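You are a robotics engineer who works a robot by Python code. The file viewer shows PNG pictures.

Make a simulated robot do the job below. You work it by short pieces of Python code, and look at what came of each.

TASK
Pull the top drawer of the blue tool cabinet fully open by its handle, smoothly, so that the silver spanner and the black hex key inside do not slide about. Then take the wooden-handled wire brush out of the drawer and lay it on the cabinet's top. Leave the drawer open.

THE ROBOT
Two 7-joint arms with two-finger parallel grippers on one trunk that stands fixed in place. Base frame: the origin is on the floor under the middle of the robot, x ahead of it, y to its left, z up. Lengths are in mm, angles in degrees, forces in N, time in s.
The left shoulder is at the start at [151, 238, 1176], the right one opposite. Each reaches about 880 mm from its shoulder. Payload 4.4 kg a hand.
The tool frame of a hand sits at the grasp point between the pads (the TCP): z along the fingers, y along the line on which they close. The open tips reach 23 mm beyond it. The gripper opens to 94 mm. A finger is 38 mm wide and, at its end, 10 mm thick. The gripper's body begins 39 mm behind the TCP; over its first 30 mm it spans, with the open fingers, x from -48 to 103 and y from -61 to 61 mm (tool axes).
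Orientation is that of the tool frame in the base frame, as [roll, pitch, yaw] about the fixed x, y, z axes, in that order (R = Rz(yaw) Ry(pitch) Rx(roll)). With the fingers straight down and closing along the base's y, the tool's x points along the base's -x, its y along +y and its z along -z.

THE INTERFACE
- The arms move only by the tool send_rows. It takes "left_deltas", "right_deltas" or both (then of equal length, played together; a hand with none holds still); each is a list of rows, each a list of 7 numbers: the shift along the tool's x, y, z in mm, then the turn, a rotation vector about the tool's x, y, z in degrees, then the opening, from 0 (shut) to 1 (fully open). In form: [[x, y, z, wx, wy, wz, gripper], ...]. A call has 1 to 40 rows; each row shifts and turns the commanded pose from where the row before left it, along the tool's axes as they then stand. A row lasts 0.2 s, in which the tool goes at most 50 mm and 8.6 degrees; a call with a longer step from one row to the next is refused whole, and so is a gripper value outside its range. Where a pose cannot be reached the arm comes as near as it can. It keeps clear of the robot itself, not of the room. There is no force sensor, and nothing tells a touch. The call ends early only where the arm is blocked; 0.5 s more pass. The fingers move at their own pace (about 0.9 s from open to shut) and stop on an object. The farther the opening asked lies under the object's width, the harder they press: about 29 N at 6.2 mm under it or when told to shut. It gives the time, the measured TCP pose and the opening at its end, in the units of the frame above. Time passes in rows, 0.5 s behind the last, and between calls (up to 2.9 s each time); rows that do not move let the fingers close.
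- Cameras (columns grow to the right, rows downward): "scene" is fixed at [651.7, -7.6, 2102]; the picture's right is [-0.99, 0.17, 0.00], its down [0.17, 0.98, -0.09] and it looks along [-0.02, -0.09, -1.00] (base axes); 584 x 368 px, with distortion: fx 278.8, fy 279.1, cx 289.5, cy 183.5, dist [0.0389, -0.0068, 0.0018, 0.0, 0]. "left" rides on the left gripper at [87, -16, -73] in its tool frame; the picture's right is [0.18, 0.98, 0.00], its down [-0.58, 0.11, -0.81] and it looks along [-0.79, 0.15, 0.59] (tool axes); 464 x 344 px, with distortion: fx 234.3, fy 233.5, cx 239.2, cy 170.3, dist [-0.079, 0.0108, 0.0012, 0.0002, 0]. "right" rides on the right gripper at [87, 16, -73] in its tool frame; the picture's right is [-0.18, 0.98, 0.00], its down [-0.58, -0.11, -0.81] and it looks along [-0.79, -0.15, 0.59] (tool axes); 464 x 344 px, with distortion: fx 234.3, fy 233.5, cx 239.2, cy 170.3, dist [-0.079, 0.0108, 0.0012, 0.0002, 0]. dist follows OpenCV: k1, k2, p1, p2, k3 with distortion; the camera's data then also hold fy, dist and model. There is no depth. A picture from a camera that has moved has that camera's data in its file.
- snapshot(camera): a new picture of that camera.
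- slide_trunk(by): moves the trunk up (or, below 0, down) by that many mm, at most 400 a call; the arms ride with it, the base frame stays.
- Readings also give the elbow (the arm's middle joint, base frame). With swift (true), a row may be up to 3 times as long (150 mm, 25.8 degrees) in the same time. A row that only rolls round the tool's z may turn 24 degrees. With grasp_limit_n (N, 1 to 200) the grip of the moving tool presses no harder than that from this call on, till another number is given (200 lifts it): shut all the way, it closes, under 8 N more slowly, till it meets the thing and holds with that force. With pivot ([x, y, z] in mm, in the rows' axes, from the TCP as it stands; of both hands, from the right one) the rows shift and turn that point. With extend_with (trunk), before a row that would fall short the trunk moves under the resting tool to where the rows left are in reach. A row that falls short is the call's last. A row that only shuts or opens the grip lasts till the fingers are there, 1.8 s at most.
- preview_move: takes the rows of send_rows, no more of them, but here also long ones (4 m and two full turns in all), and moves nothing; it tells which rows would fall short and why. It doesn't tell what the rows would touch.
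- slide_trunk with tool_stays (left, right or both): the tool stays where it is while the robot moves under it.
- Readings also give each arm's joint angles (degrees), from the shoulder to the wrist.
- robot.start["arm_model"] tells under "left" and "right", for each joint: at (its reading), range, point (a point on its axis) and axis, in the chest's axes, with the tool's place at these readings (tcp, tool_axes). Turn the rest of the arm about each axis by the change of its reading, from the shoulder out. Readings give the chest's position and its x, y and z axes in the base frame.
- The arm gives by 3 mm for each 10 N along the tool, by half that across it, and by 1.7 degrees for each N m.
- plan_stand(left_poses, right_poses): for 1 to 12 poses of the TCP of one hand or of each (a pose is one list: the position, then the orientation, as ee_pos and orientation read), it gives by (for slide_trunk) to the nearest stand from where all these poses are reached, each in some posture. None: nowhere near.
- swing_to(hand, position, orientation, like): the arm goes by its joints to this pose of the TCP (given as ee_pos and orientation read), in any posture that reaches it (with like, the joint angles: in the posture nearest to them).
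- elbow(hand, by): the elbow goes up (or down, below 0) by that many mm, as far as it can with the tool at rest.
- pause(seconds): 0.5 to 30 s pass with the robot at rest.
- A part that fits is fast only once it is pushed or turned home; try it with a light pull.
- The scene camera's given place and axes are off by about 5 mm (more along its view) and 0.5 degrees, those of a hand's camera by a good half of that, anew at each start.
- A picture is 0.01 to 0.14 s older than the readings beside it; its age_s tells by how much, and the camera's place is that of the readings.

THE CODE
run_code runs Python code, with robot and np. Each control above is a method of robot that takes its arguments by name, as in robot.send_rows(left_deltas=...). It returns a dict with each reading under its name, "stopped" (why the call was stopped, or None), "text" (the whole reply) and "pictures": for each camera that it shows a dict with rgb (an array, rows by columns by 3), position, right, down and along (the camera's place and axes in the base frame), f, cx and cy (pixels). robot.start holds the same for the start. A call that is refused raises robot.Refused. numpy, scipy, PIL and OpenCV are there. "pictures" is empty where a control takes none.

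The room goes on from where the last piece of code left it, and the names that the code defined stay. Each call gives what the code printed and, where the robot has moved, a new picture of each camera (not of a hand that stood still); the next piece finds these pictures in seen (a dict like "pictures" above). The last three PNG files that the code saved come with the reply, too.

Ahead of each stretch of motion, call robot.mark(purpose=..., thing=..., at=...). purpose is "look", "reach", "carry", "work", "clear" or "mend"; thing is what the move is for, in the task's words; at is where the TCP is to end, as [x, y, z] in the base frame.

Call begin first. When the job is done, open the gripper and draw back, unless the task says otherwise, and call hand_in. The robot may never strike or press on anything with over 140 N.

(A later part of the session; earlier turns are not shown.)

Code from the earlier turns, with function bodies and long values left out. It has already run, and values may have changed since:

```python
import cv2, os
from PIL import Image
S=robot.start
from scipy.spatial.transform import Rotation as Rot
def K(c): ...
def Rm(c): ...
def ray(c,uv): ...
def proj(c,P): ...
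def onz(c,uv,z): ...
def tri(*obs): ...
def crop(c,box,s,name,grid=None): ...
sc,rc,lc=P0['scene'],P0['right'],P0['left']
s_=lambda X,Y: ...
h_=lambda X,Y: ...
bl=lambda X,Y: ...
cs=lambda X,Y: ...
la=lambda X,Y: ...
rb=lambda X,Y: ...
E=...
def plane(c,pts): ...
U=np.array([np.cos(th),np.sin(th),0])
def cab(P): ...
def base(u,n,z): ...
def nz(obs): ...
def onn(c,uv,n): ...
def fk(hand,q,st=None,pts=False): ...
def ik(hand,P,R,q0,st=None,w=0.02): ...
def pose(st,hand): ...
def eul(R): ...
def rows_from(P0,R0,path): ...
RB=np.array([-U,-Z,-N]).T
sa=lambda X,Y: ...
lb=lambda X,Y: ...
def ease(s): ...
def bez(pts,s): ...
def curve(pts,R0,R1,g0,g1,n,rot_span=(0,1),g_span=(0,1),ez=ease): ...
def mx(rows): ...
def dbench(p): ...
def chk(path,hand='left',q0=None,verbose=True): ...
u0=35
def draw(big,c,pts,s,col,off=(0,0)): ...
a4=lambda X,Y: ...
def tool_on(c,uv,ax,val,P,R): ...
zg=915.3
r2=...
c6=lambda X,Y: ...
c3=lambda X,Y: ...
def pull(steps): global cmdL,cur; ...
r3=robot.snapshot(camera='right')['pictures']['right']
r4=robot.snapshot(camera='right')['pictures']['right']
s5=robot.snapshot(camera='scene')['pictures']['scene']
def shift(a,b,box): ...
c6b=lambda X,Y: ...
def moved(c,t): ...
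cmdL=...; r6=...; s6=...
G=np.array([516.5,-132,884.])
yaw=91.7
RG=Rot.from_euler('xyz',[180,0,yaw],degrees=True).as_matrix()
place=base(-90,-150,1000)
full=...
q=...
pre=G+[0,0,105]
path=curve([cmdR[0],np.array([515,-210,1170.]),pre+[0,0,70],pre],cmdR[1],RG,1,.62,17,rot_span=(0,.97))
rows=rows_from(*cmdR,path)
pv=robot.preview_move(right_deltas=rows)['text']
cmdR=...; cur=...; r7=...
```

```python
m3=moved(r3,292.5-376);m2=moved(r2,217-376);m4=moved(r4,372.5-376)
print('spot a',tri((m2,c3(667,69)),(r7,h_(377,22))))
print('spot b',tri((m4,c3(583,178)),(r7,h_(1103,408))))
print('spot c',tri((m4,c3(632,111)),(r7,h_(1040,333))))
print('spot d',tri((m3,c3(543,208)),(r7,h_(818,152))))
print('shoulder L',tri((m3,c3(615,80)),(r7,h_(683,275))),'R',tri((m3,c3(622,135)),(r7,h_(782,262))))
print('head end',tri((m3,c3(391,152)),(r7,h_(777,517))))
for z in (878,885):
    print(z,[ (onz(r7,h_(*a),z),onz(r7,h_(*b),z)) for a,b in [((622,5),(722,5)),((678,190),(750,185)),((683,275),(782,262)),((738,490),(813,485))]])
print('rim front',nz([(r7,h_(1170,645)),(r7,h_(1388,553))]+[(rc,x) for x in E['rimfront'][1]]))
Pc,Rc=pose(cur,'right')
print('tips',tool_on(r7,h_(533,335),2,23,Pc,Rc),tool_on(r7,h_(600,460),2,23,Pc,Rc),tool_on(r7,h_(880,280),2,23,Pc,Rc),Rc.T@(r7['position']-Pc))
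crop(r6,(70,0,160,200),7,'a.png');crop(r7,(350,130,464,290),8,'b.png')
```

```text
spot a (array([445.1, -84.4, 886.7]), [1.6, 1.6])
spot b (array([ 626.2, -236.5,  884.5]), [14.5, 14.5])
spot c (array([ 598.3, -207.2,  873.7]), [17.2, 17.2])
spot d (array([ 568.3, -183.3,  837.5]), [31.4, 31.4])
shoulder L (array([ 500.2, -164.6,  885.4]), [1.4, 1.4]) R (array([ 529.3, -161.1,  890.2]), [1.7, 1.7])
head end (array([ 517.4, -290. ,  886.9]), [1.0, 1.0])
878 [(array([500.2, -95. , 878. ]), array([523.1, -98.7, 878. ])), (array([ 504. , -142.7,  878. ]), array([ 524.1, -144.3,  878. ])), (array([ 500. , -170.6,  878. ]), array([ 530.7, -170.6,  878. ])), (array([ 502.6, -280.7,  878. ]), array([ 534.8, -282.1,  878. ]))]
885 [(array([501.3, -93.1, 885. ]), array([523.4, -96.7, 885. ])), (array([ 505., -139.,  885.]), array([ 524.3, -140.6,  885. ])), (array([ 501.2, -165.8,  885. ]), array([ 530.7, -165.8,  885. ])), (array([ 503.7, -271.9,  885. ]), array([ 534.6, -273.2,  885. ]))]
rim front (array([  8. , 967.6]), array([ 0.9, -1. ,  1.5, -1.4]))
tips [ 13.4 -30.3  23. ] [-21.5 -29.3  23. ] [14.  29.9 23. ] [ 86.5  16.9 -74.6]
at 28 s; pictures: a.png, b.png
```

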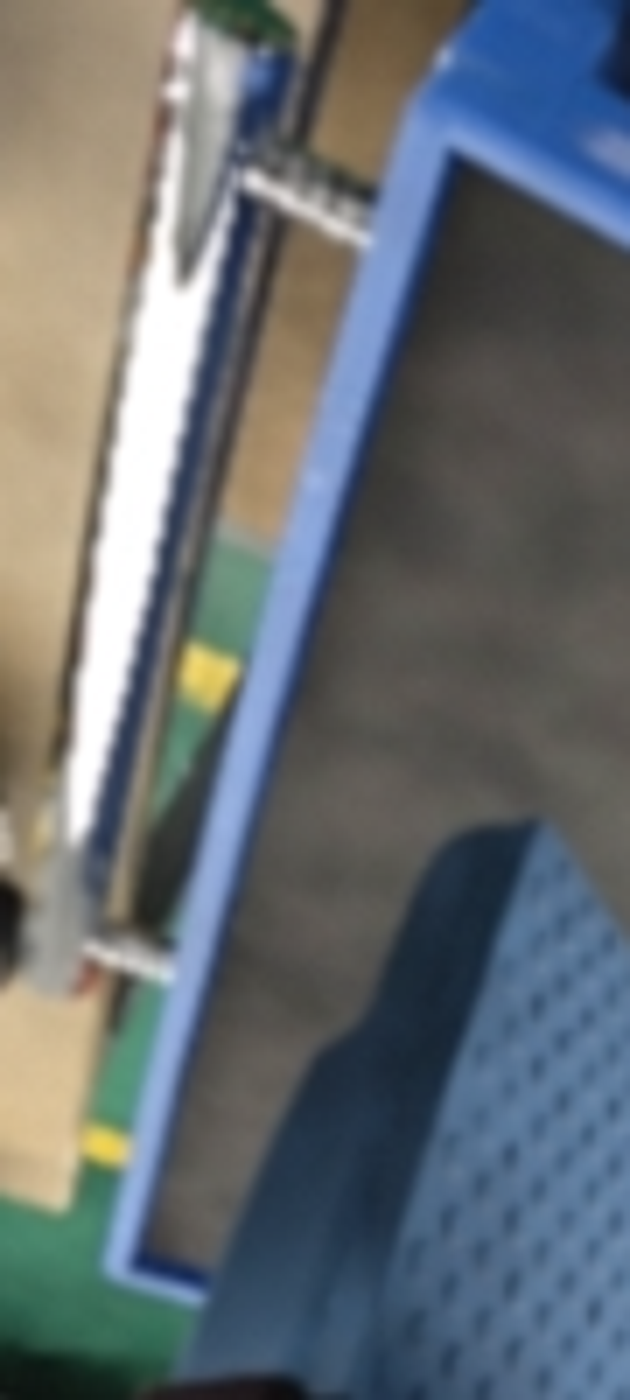

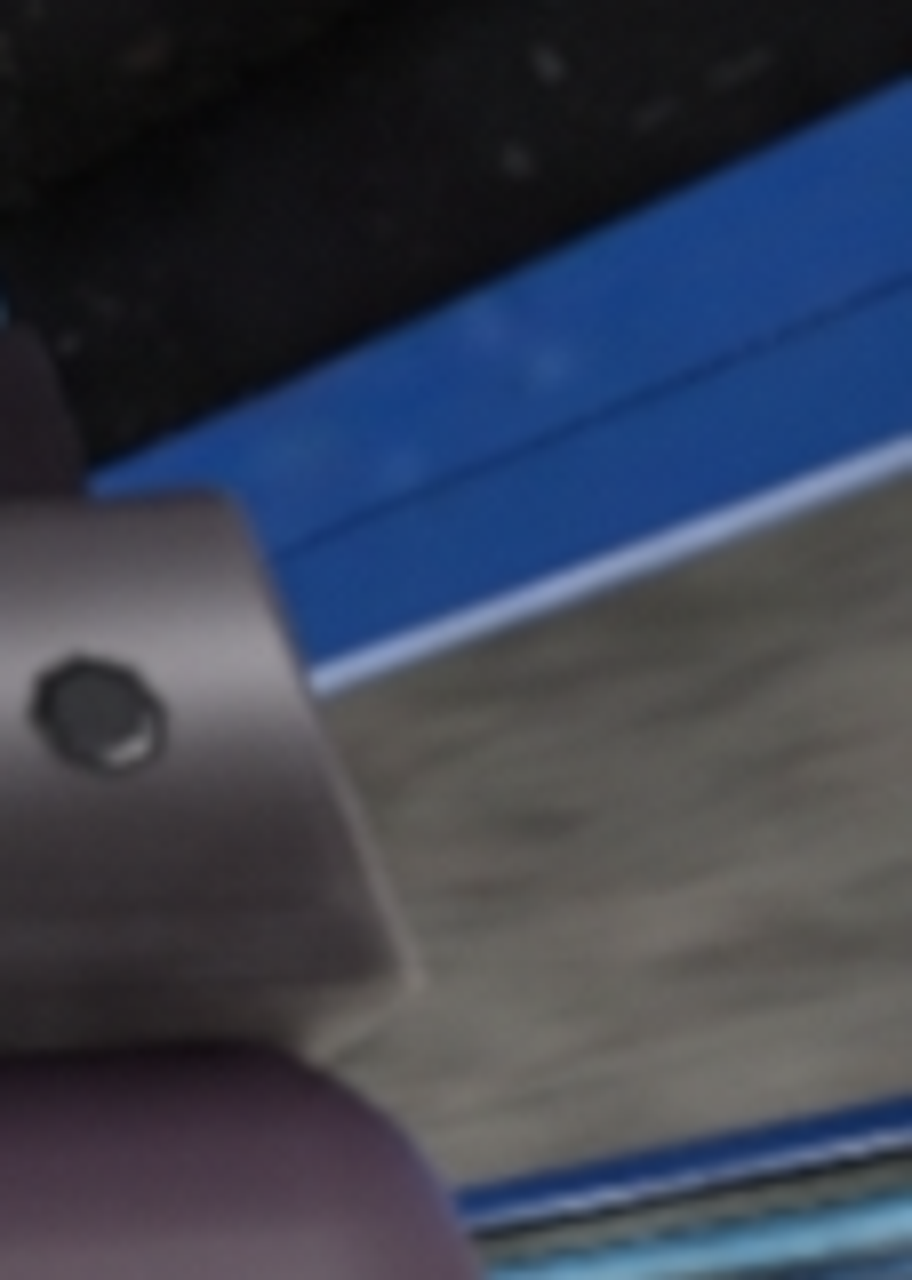

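```python
print('r7',[onz(r7,h_(*p),850)[:2] for p in [(377,22),(818,152),(1040,333),(1103,408),(947,281)]])
print('m2',[onz(m2,c3(*p),850)[:2] for p in [(667,69),(638,22),(729,98)]])
print('m3',[onz(m3,c3(*p),850)[:2] for p in [(543,208)]])
print('m4',[onz(m4,c3(*p),850)[:2] for p in [(583,178),(632,111),(513,243)]])
print('s6',[onz(s6,c6b(*p),850)[:2] for p in [(707,582),(741,554),(576,505),(508,441),(452,412),(686,640)]])
def ortho(c,z,x0,x1,y0,y1,s=2):
    xs,ys=np.meshgrid(np.arange(x0,x1,1/s),np.arange(y0,y1,1/s))
    uv=proj(c,np.c_[xs.ravel(),ys.ravel(),np.full(xs.size,z)]).reshape(*xs.shape,2).astype(np.float32)
    return cv2.remap(c['rgb'].astype(np.uint8),uv[...,0],uv[...,1],cv2.INTER_CUBIC)
g=lambda im:np.clip((im/255.)**.6*330,0,255).astype(np.uint8)
Image.fromarray(g(np.hstack([ortho(c,850,420,720,-340,-40) for c in (r7,m3,r6)]))).save('a.png')
```

```text
r7 [array([428.5, -94.4]), array([ 545.1, -151.6]), array([ 627.9, -235.1]), array([ 664.7, -282. ]), array([ 589.2, -205.8])]
m2 [array([459.9, -73.5]), array([431.9, -91.1]), array([482.4, -35.4])]
m3 [array([ 589.2, -203.1])]
m4 [array([ 628.9, -233.2]), array([ 590.4, -203.5]), array([ 668.8, -281.6])]
s6 [array([466.8, -77.1]), array([437.8, -93.6]), array([ 553.6, -150.8]), array([ 595.9, -207.4]), array([ 633.9, -236.4]), array([490.1, -37. ])]
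at 28 s; pictures: a.png
```

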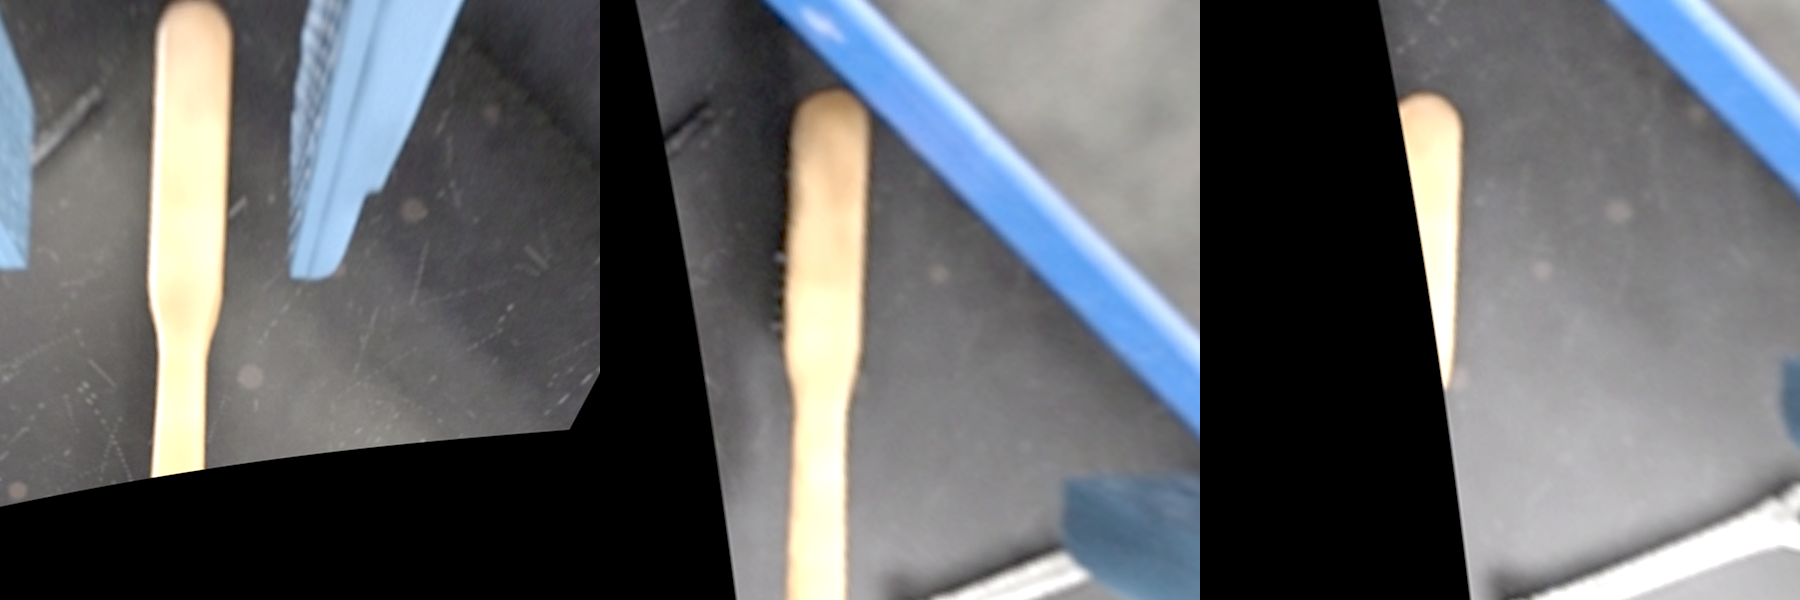

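```python
G=np.array([513.8,-124,882.]);RG=Rot.from_euler('xyz',[180,0,92.1],degrees=True).as_matrix()
path=curve([cmdR[0],G+[0,0,50],G],cmdR[1],RG,.62,.55,9)+[(G,RG,0)]
rows=rows_from(*cmdR,path);pv=robot.preview_move(right_deltas=rows)['text'];print(mx(rows),pv)
if pv.startswith('every'):
    robot.mark(purpose='reach',thing='wooden-handled wire brush',at=[float(x) for x in G])
    cur=robot.send_rows(right_deltas=rows);print(cur['text']);cmdR=path[-1][:2]
    print(cab(cur['right_ee_pos']),cab(cur['right_elbow']))
    r8=robot.snapshot(camera='right')['pictures']['right'];st8=cur
    crop(r8,(0,0,464,260),3,'a.png')
```

```text
(np.float64(17.8), np.float64(0.1)) every row is in reach
clock: 31.2
left_ee_pos: [410.2, 193.9, 925.0]
left_orientation: [-89.9, 0.0, -135.0]
left_gripper_width: 55.9
left_joint angles: [-8.9, 53.0, -17.0, 141.1, -128.9, 1.2, -106.0]
left_elbow: [37.8, 536.1, 943.1]
right_ee_pos: [514.7, -122.5, 883.0]
right_orientation: [180.0, 0.1, 92.2]
right_gripper_width: 19.3
right_joint angles: [74.3, 55.1, -68.3, 122.4, -108.7, 87.2, -10.0]
right_elbow: [439.9, -458.8, 1073.2]
right joints allow a turn about the tool's z of: [190.0, -160.0]
trunk travel left (down, up): [-175.0, 213.0]
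chest position: [104.5, 0.6, 1166.9]
chest axes: [[0.9571, 0.0, -0.2899], [0.0, 1.0, 0.0], [0.2899, 0.0, 0.9571]]
[-75.5 204.  883. ] [-365.6   18.  1073.2]
at 31 s; pictures: scene, right, a.png
```

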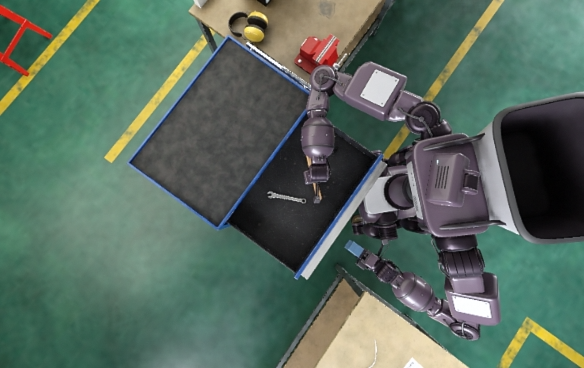

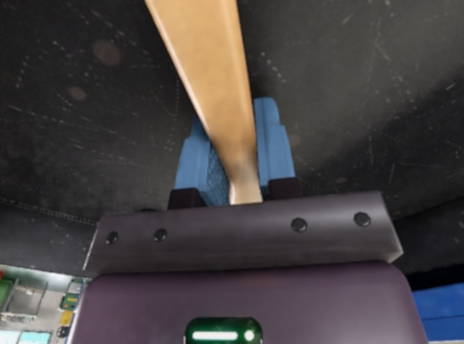

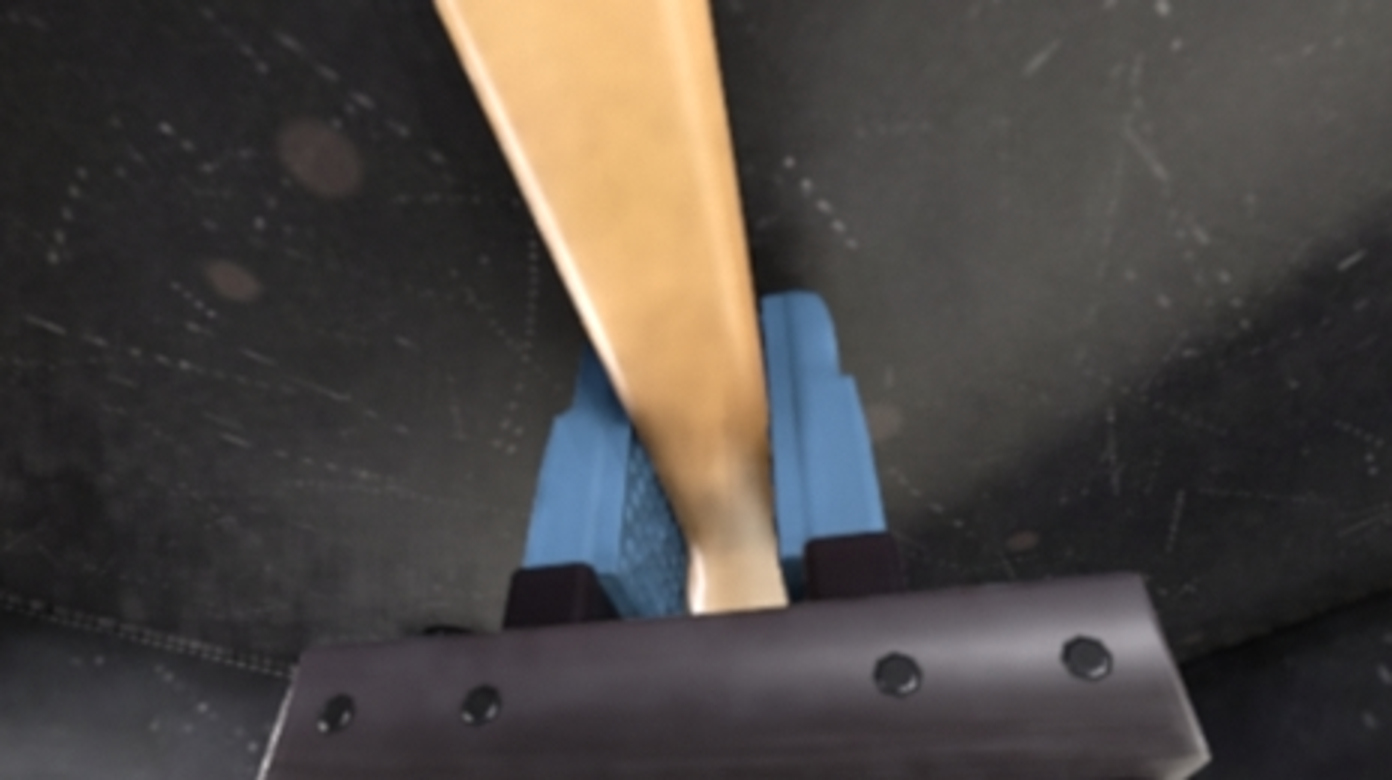

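```python
for a,b in [((377,22),(232,280)),((818,152),(882,420)),((947,281),(1021,541))]: print(tri((r7,h_(*a)),(r8,h_(*b))))
above=base(-70,-150,1030)
path=curve([G,G+[0,0,130],G+[0,0,240],base(-70,-120,1075),above],RG,RG,0,0,22)
# clearance of the brush's underside over the rim
ax=RG[:,0];cl=[]
for P,_,_ in path:
    pts=cab(np.array([P+ax*s+[0,0,-32] for s in np.linspace(-170,108,30)]))
    cl.append(np.min(np.hypot(np.maximum(0,pts[:,1]-8-17),np.maximum(0,pts[:,2]-968))))
print(np.array(cl))
rows=rows_from(*cmdR,path);pv=robot.preview_move(right_deltas=rows)['text'];print(mx(rows),pv)
if pv.startswith('every') and min(cl)>25:
    robot.mark(purpose='carry',thing='wooden-handled wire brush',at=[float(x) for x in above])
    cur=robot.send_rows(right_deltas=rows);print(cur['text']);cmdR=path[-1][:2]
    print(cab(cur['right_ee_pos']),cab(cur['right_elbow']))
    r9=robot.snapshot(camera='right')['pictures']['right'];s9=robot.snapshot(camera='scene')['pictures']['scene']
    crop(r9,(0,0,464,344),3,'a.png')
```

```text
(array([429.8, -93.9, 852.6]), [0.0, 0.0])
(array([ 545.6, -150.8,  851.4]), [0.6, 0.6])
(array([ 587.8, -205.1,  851.3]), [1.0, 1.0])
[53.6 53.6 53.4 52.8 50.9 46.8 38.9 30.1 35.2 50.4 62.  69.  71.6 70.3
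 66.  59.7 52.5 45.4 39.1 34.2 31.1 30. ]
(np.float64(39.4), np.float64(0.0)) every row is in reach
clock: 35.9
left_ee_pos: [410.3, 193.8, 925.0]
left_orientation: [-89.9, 0.0, -135.0]
left_gripper_width: 55.9
left_joint angles: [-8.9, 53.1, -17.2, 141.0, -128.9, 1.0, -106.1]
left_elbow: [34.9, 540.6, 943.5]
right_ee_pos: [771.0, -368.5, 1030.7]
right_orientation: [179.8, -0.1, 92.4]
right_gripper_width: 19.2
right_joint angles: [86.7, 62.9, -57.7, 67.9, -94.2, 94.7, -68.9]
right_elbow: [438.4, -478.1, 1164.8]
right joints allow a turn about the tool's z of: [240.0, -100.0]
trunk travel left (down, up): [-175.0, 213.0]
chest position: [104.8, -0.6, 1167.8]
chest axes: [[0.9578, 0.0, -0.2875], [0.0, 1.0, 0.0], [0.2875, 0.0, 0.9578]]
[ -67.  -151.2 1030.7] [-380.2    5.4 1164.8]
at 36 s; pictures: scene, right, a.png
```

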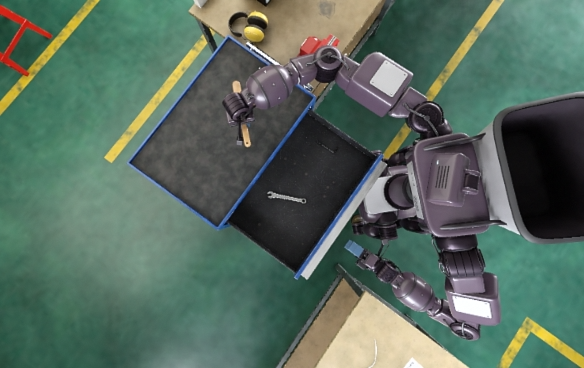

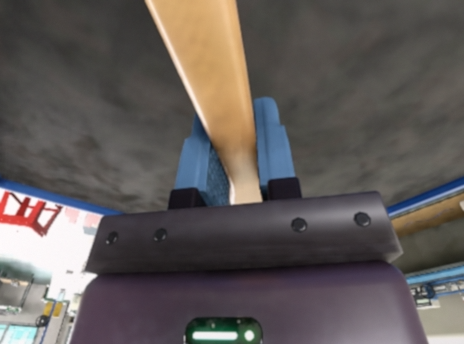

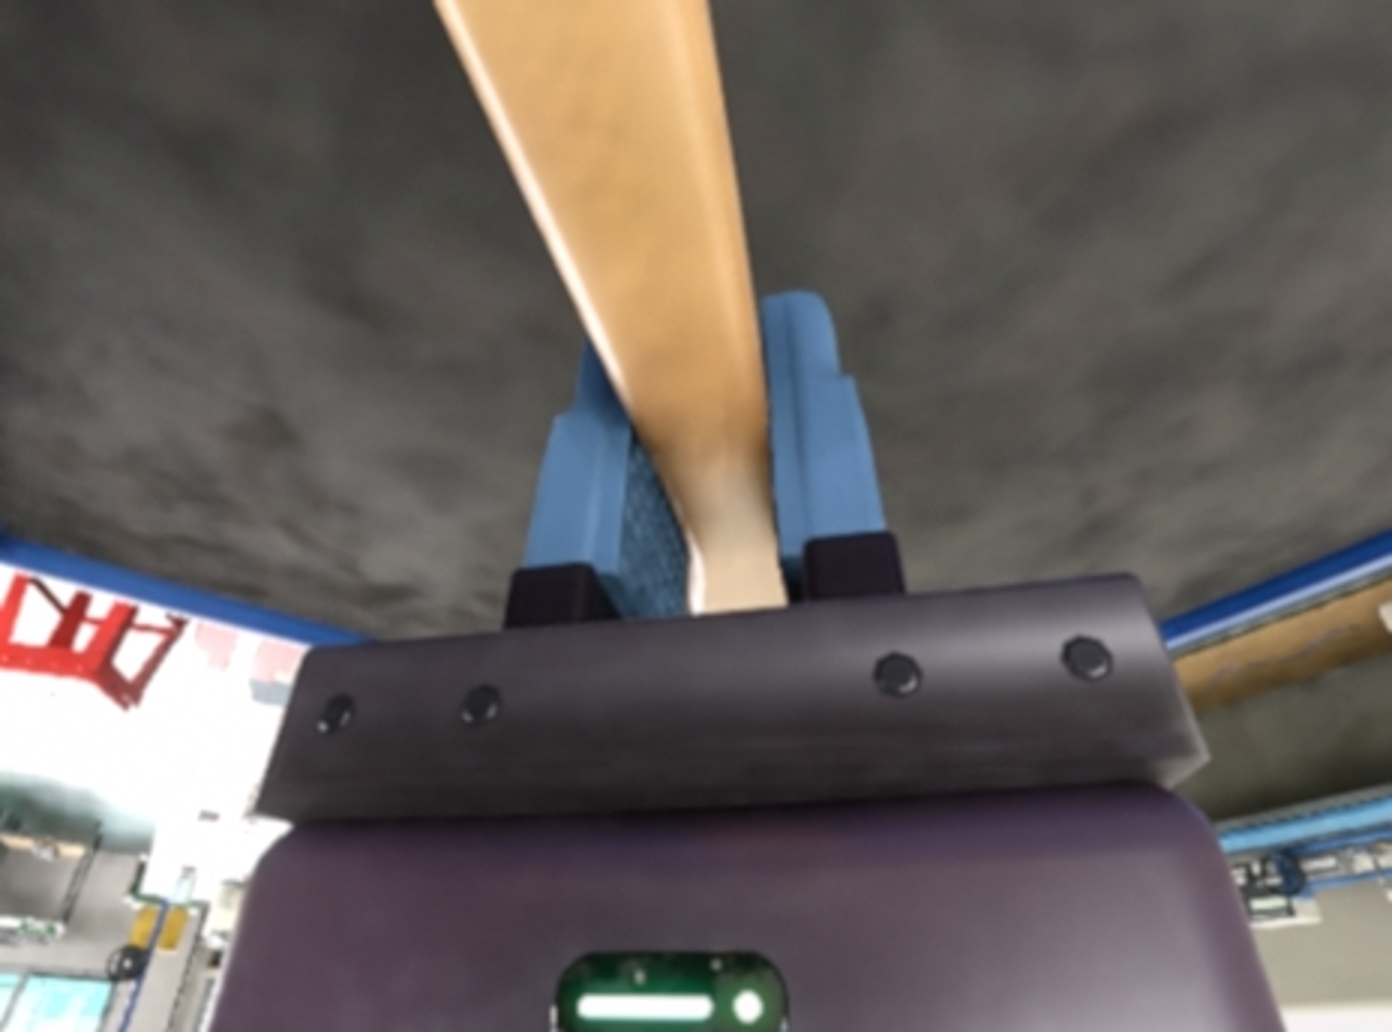

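```python
crop(r9,(380,165,464,225),14,'a.png')
# plane sweep on the mat's pattern: r9 against the start view
def gray(im): return cv2.cvtColor(im,cv2.COLOR_RGB2GRAY).astype(np.float32)
def bp(a): return cv2.GaussianBlur(a,(0,0),2)-cv2.GaussianBlur(a,(0,0),12)
for box in [(640,720,-520,-370),(830,920,-480,-350)]:
  for ref in (r6,s6):
    out=[]
    for z in range(944,972,2):
        A=bp(gray(ortho(r9,z,*box,s=1)));B=bp(gray(ortho(ref,z,*box,s=1)))
        out.append(round(float(np.corrcoef(A.ravel(),B.ravel())[0,1]),2))
    print(box,dict(zip(range(944,972,2),out)))
Image.fromarray(g(np.hstack([ortho(c,956,560,960,-620,-280,s=1.5) for c in (r9,r6,s6)]))).save('b.png')
# rim wall in r7 (right side rim)
b8=lambda X,Y:((X+.5)/8-.5+350,(Y+.5)/8-.5+130)
def onu(c,uv,u):
    o,d=ray(c,uv);t=(u-cab(o)[0])/(d@U);return cab(o+t*d)
for u in (-325,-330): print(u,onu(r7,b8(900,1098),u),onu(r7,b8(900,1128),u))
print('seam',onn(r7,b8(900,283),8),'rim',onn(r7,b8(900,440),8))
```

```text
(640, 720, -520, -370) {944: -0.01, 946: -0.04, 948: -0.08, 950: -0.14, 952: -0.17, 954: -0.15, 956: -0.12, 958: -0.07, 960: -0.05, 962: -0.06, 964: -0.08, 966: -0.1, 968: -0.11, 970: -0.1}
(640, 720, -520, -370) {944: -0.06, 946: -0.05, 948: 0.01, 950: 0.07, 952: 0.1, 954: 0.11, 956: 0.1, 958: 0.1, 960: 0.1, 962: 0.1, 964: 0.1, 966: 0.1, 968: 0.1, 970: 0.1}
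(830, 920, -480, -350) {944: 0.29, 946: 0.35, 948: 0.39, 950: 0.42, 952: 0.47, 954: 0.51, 956: 0.52, 958: 0.51, 960: 0.47, 962: 0.41, 964: 0.34, 966: 0.28, 968: 0.23, 970: 0.2}
(830, 920, -480, -350) {944: 0.71, 946: 0.65, 948: 0.54, 950: 0.45, 952: 0.37, 954: 0.31, 956: 0.25, 958: 0.21, 960: 0.17, 962: 0.14, 964: 0.12, 966: 0.1, 968: 0.08, 970: 0.06}
-325 [ -325.  -1629.5   768.9] [ -325. -1580.   796.]
-330 [ -330.  -1659.1   764.2] [ -330.  -1608.9   791.7]
seam [-13.9   8.  950.9] rim [-21.6   8.  966.9]
at 36 s; pictures: a.png, b.png
```

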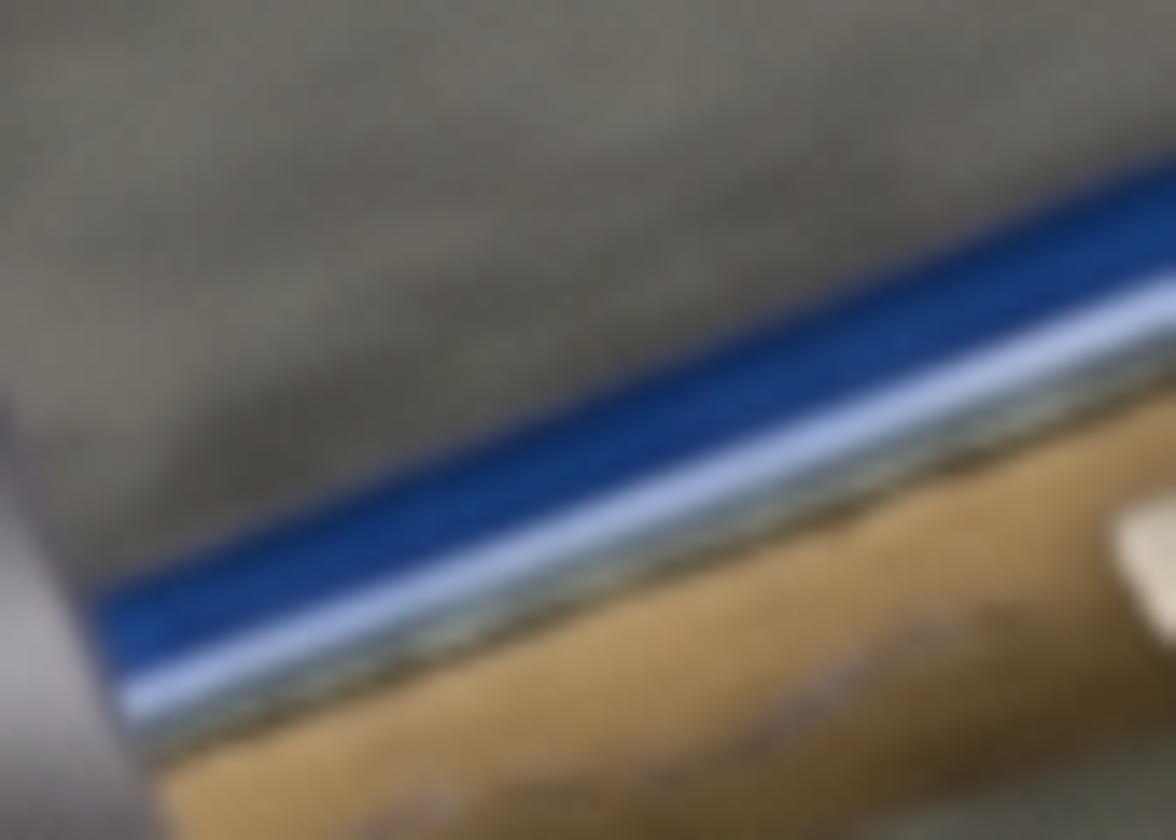

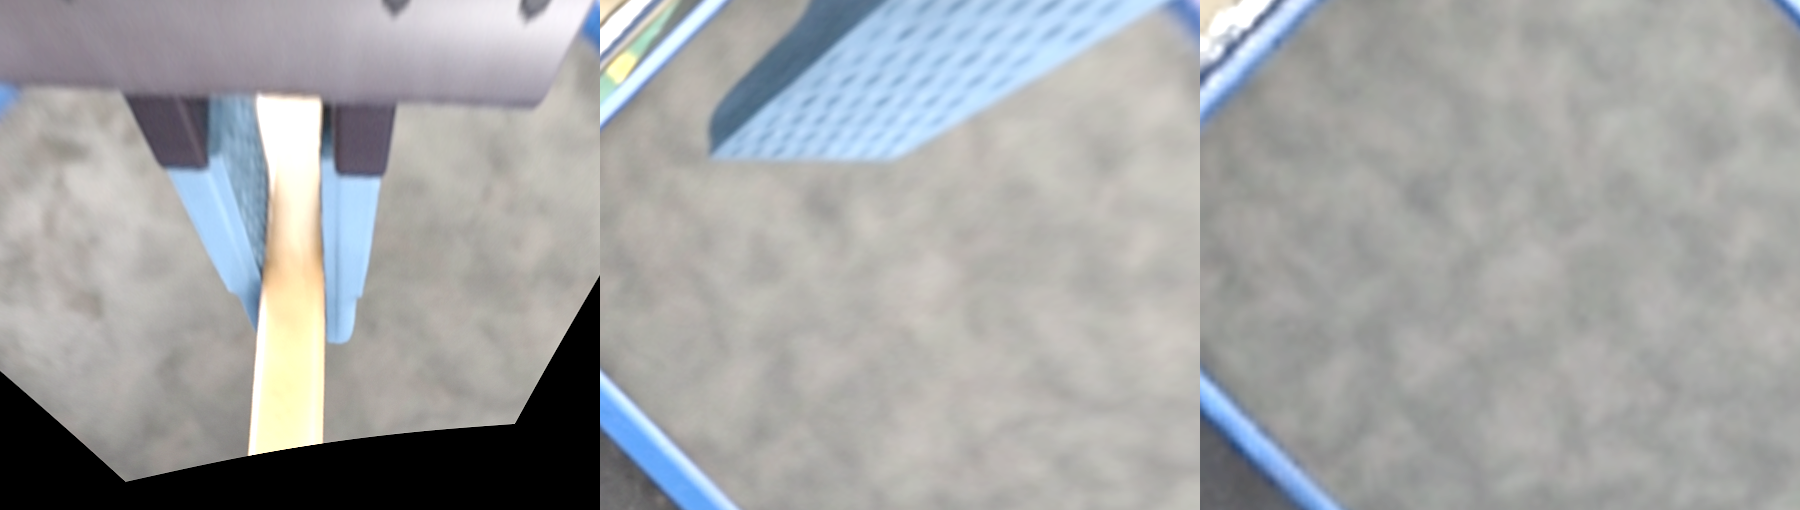

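```python
a14=lambda X,Y:((X+.5)/14-.5+380,(Y+.5)/14-.5+165)
for top,bot in [((1100,300),(1080,190)),((300,615),(280,515))]:
    T=cab(onz(r9,a14(*top),967.5));print(T,onn(r9,a14(*bot),T[1]))
    print('  with n=-440',onn(r9,a14(*top),-440),onn(r9,a14(*bot),-440))
T=cab(onz(r7,b8(900,1128),967.5));print(T,onn(r7,b8(900,1098),-440),onn(r7,b8(900,1128),-440))
```

```text
[ -17.1 -432.7  967.5] [ -14.2 -432.7  958. ]
  with n=-440 [ -17.6 -440.   964.5] [ -14.5 -440.   954.8]
[ -85.6 -433.5  967.5] [ -83.7 -433.5  957.5]
  with n=-440 [ -87.3 -440.   964.8] [ -85.3 -440.   954.7]
[-123.4 -415.1  967.5] [-124.5 -440.   956.6] [-127.7 -440.   963.8]
at 36 s; pictures: none, as the robot has not moved
```

```python
PLc=base(-70,-150,987.)
path=curve([above,PLc],RG,RG,0,0,7)
robot.mark(purpose='carry',thing='wooden-handled wire brush',at=[float(x) for x in PLc])
cur=robot.send_rows(right_deltas=rows_from(*cmdR,path));print(cur['text']);cmdR=path[-1][:2]
r10=robot.snapshot(camera='right')['pictures']['right']
for box in [(820,880,-430,-350),(670,730,-430,-350)]:
    out=[]
    for z in np.arange(950,965,1):
        A=bp(gray(ortho(r9,z,*box,s=2)));B=bp(gray(ortho(r10,z,*box,s=2)))
        out.append(round(float(np.corrcoef(A.ravel(),B.ravel())[0,1]),2))
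    print(box,dict(zip(range(950,965),out)))
print(r9['position'],r10['position'])
Image.fromarray(np.hstack([cv2.resize(c['rgb'][:220,130:310].astype(np.uint8),None,fx=3,fy=3,interpolation=cv2.INTER_CUBIC) for c in (r8,r9,r10)])).save('a.png')
```

```text
clock: 37.5
left_ee_pos: [409.9, 193.9, 925.2]
left_orientation: [-89.8, -0.1, -135.0]
left_gripper_width: 55.9
left_joint angles: [-8.9, 53.1, -17.2, 140.9, -128.9, 1.0, -106.1]
left_elbow: [34.9, 540.6, 943.5]
right_ee_pos: [768.4, -367.9, 989.9]
right_orientation: [179.8, 0.4, 92.4]
right_gripper_width: 19.2
right_joint angles: [83.6, 62.1, -58.6, 68.2, -95.4, 91.2, -68.7]
right_elbow: [440.3, -477.5, 1146.5]
right joints allow a turn about the tool's z of: [240.0, -100.0]
trunk travel left (down, up): [-175.0, 213.0]
chest position: [103.1, 0.2, 1167.5]
chest axes: [[0.9581, 0.0, -0.2863], [0.0, 1.0, -0.0001], [0.2863, 0.0001, 0.9581]]
(820, 880, -430, -350) {950: 0.75, 951: 0.79, 952: 0.82, 953: 0.85, 954: 0.88, 955: 0.9, 956: 0.92, 957: 0.94, 958: 0.95, 959: 0.95, 960: 0.95, 961: 0.94, 962: 0.92, 963: 0.88, 964: 0.84}
(670, 730, -430, -350) {950: 0.05, 951: 0.06, 952: 0.07, 953: 0.09, 954: 0.11, 955: 0.13, 956: 0.17, 957: 0.21, 958: 0.26, 959: 0.3, 960: 0.33, 961: 0.34, 962: 0.35, 963: 0.36, 964: 0.36}
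[ 782.9 -282.5 1103.8] [ 780.7 -281.2 1063.9]
at 38 s; pictures: scene, right, a.png
```

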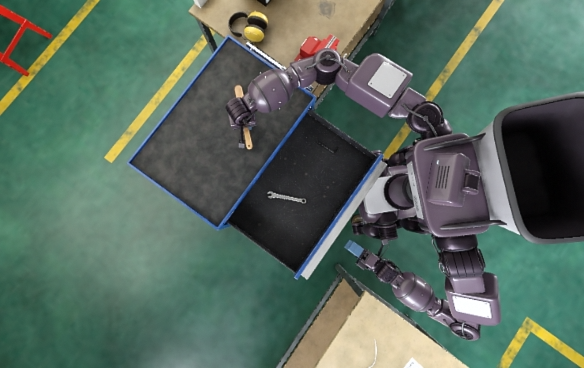

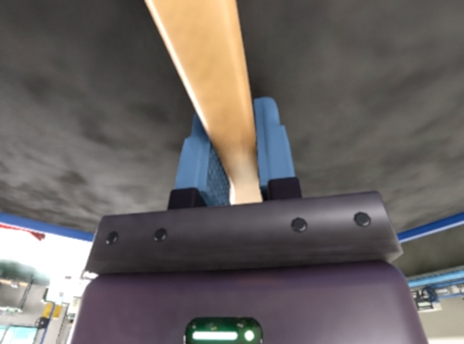

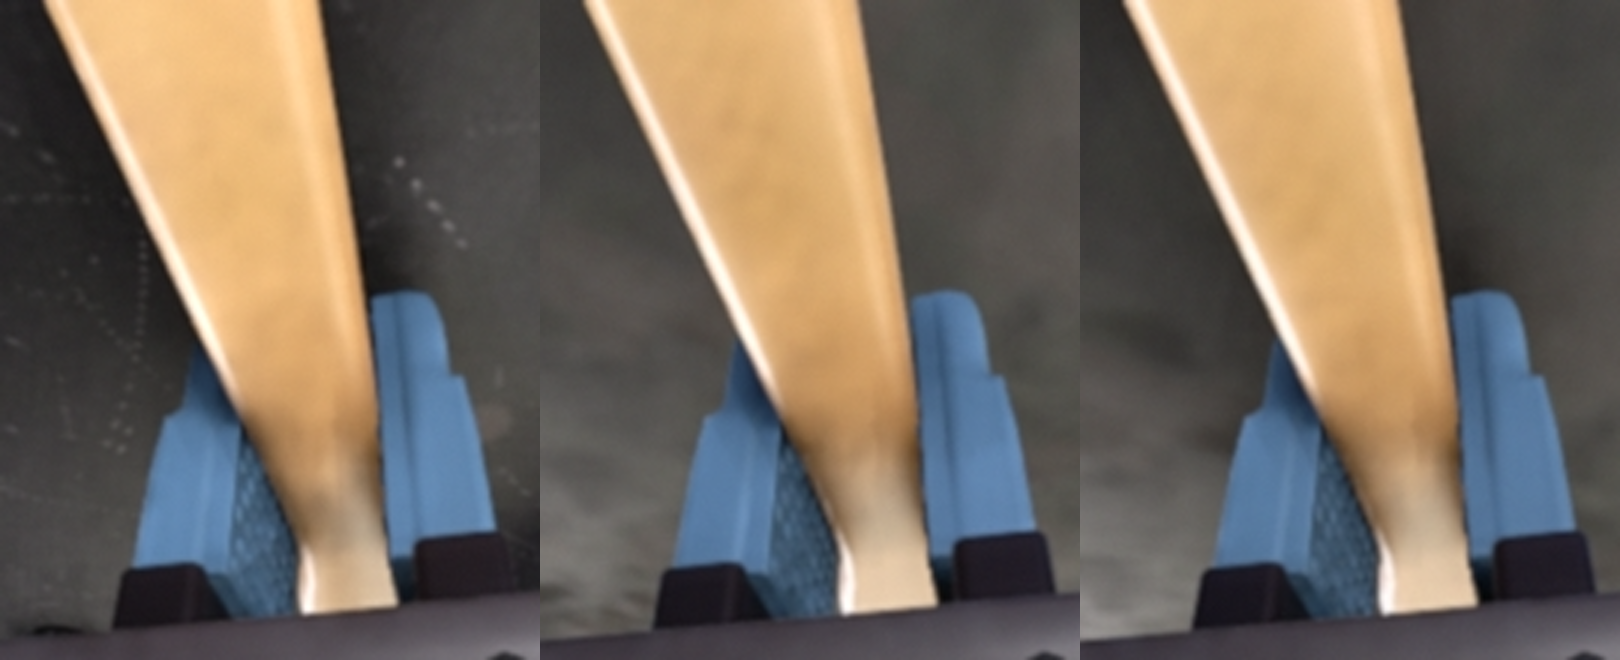

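```python
endp=np.array([660,-340,1140.])
path=[(PLc,RG,.6)]+curve([PLc,PLc+[0,0,70],PLc+[0,0,140],endp],RG,RG,.6,1,11,g_span=(.3,1))
rows=rows_from(*cmdR,path);pv=robot.preview_move(right_deltas=rows)['text'];print(mx(rows),pv)
if pv.startswith('every'):
    robot.mark(purpose='clear',thing='wooden-handled wire brush',at=[float(x) for x in endp])
    cur=robot.send_rows(right_deltas=rows);print(cur['text']);cmdR=path[-1][:2]
    sF=robot.snapshot(camera='scene')['pictures']['scene'];rF=robot.snapshot(camera='right')['pictures']['right']
    print('drawer shift px',shift(s5,sF,(285,262,315,285)),'spanner',shift(s5,sF,(262,187,306,208)),'cab',shift(sc,sF,(122,150,150,180)))
    crop(sF,(120,30,410,290),5,'a.png')
```

```text
(np.float64(26.4), np.float64(0.0)) every row is in reach
clock: 40.8
left_ee_pos: [410.4, 193.8, 924.8]
left_orientation: [-89.9, 0.0, -135.0]
left_gripper_width: 55.9
left_joint angles: [-8.8, 53.1, -17.4, 140.7, -128.9, 0.9, -106.1]
left_elbow: [38.5, 538.8, 945.9]
right_ee_pos: [660.7, -340.0, 1138.2]
right_orientation: [179.8, -0.1, 92.4]
right_gripper_width: 92.5
right_joint angles: [89.0, 76.8, -52.5, 94.7, -83.6, 103.0, -52.5]
right_elbow: [381.4, -528.7, 1223.4]
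right joints allow a turn about the tool's z of: [220.0, -120.0]
trunk travel left (down, up): [-175.0, 213.0]
chest position: [103.7, 0.1, 1168.4]
chest axes: [[0.9586, 0.0, -0.2846], [0.0, 1.0, 0.0001], [0.2846, -0.0001, 0.9586]]
drawer shift px [0.01, -0.0] spanner [-0.01, -0.02] cab [-0.06, -0.03]
at 41 s; pictures: scene, right, a.png
```

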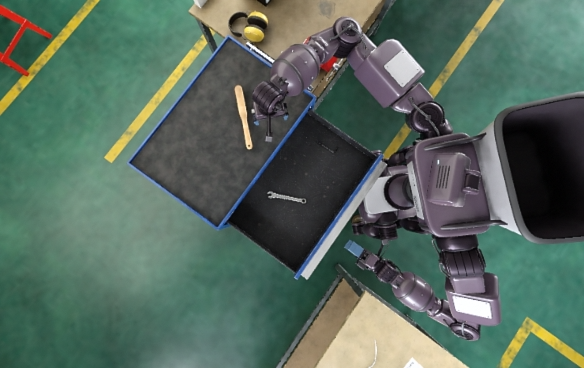

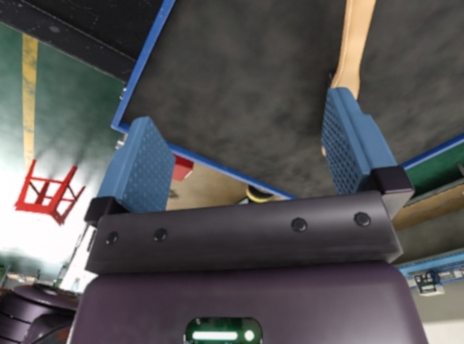

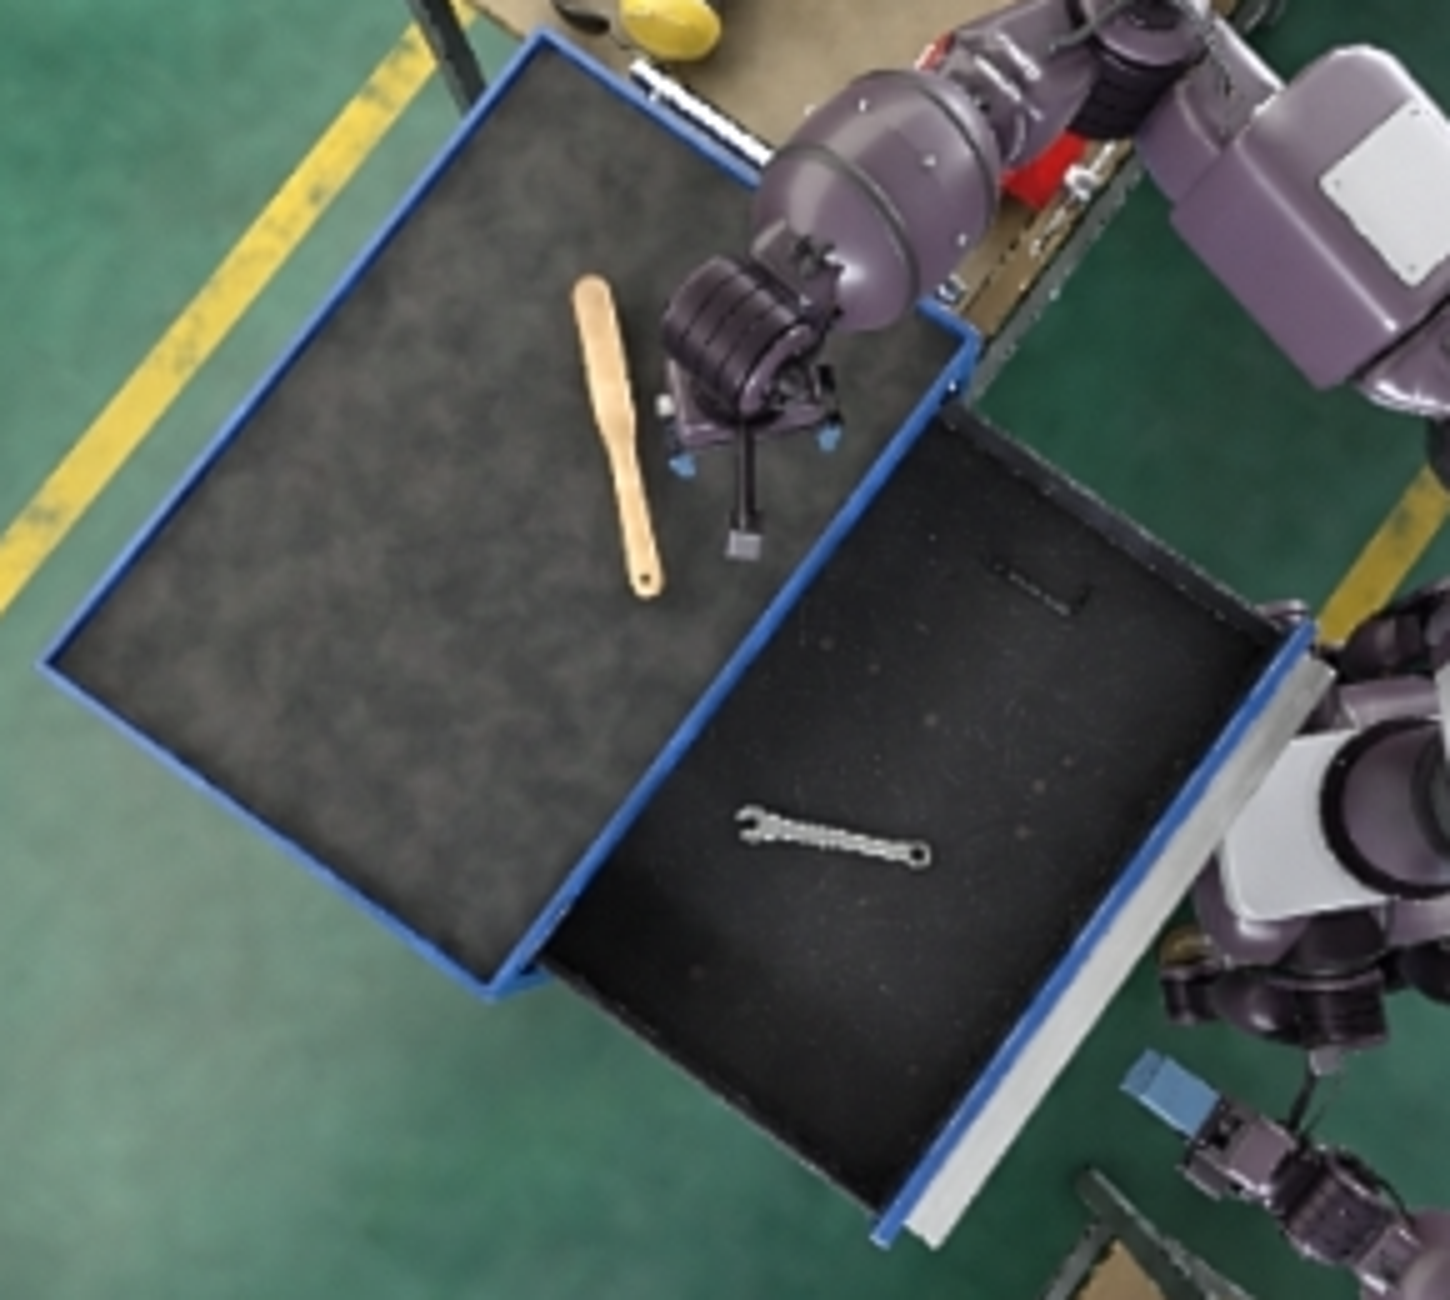

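Request:
hand_in()

```text
Handed in.
```

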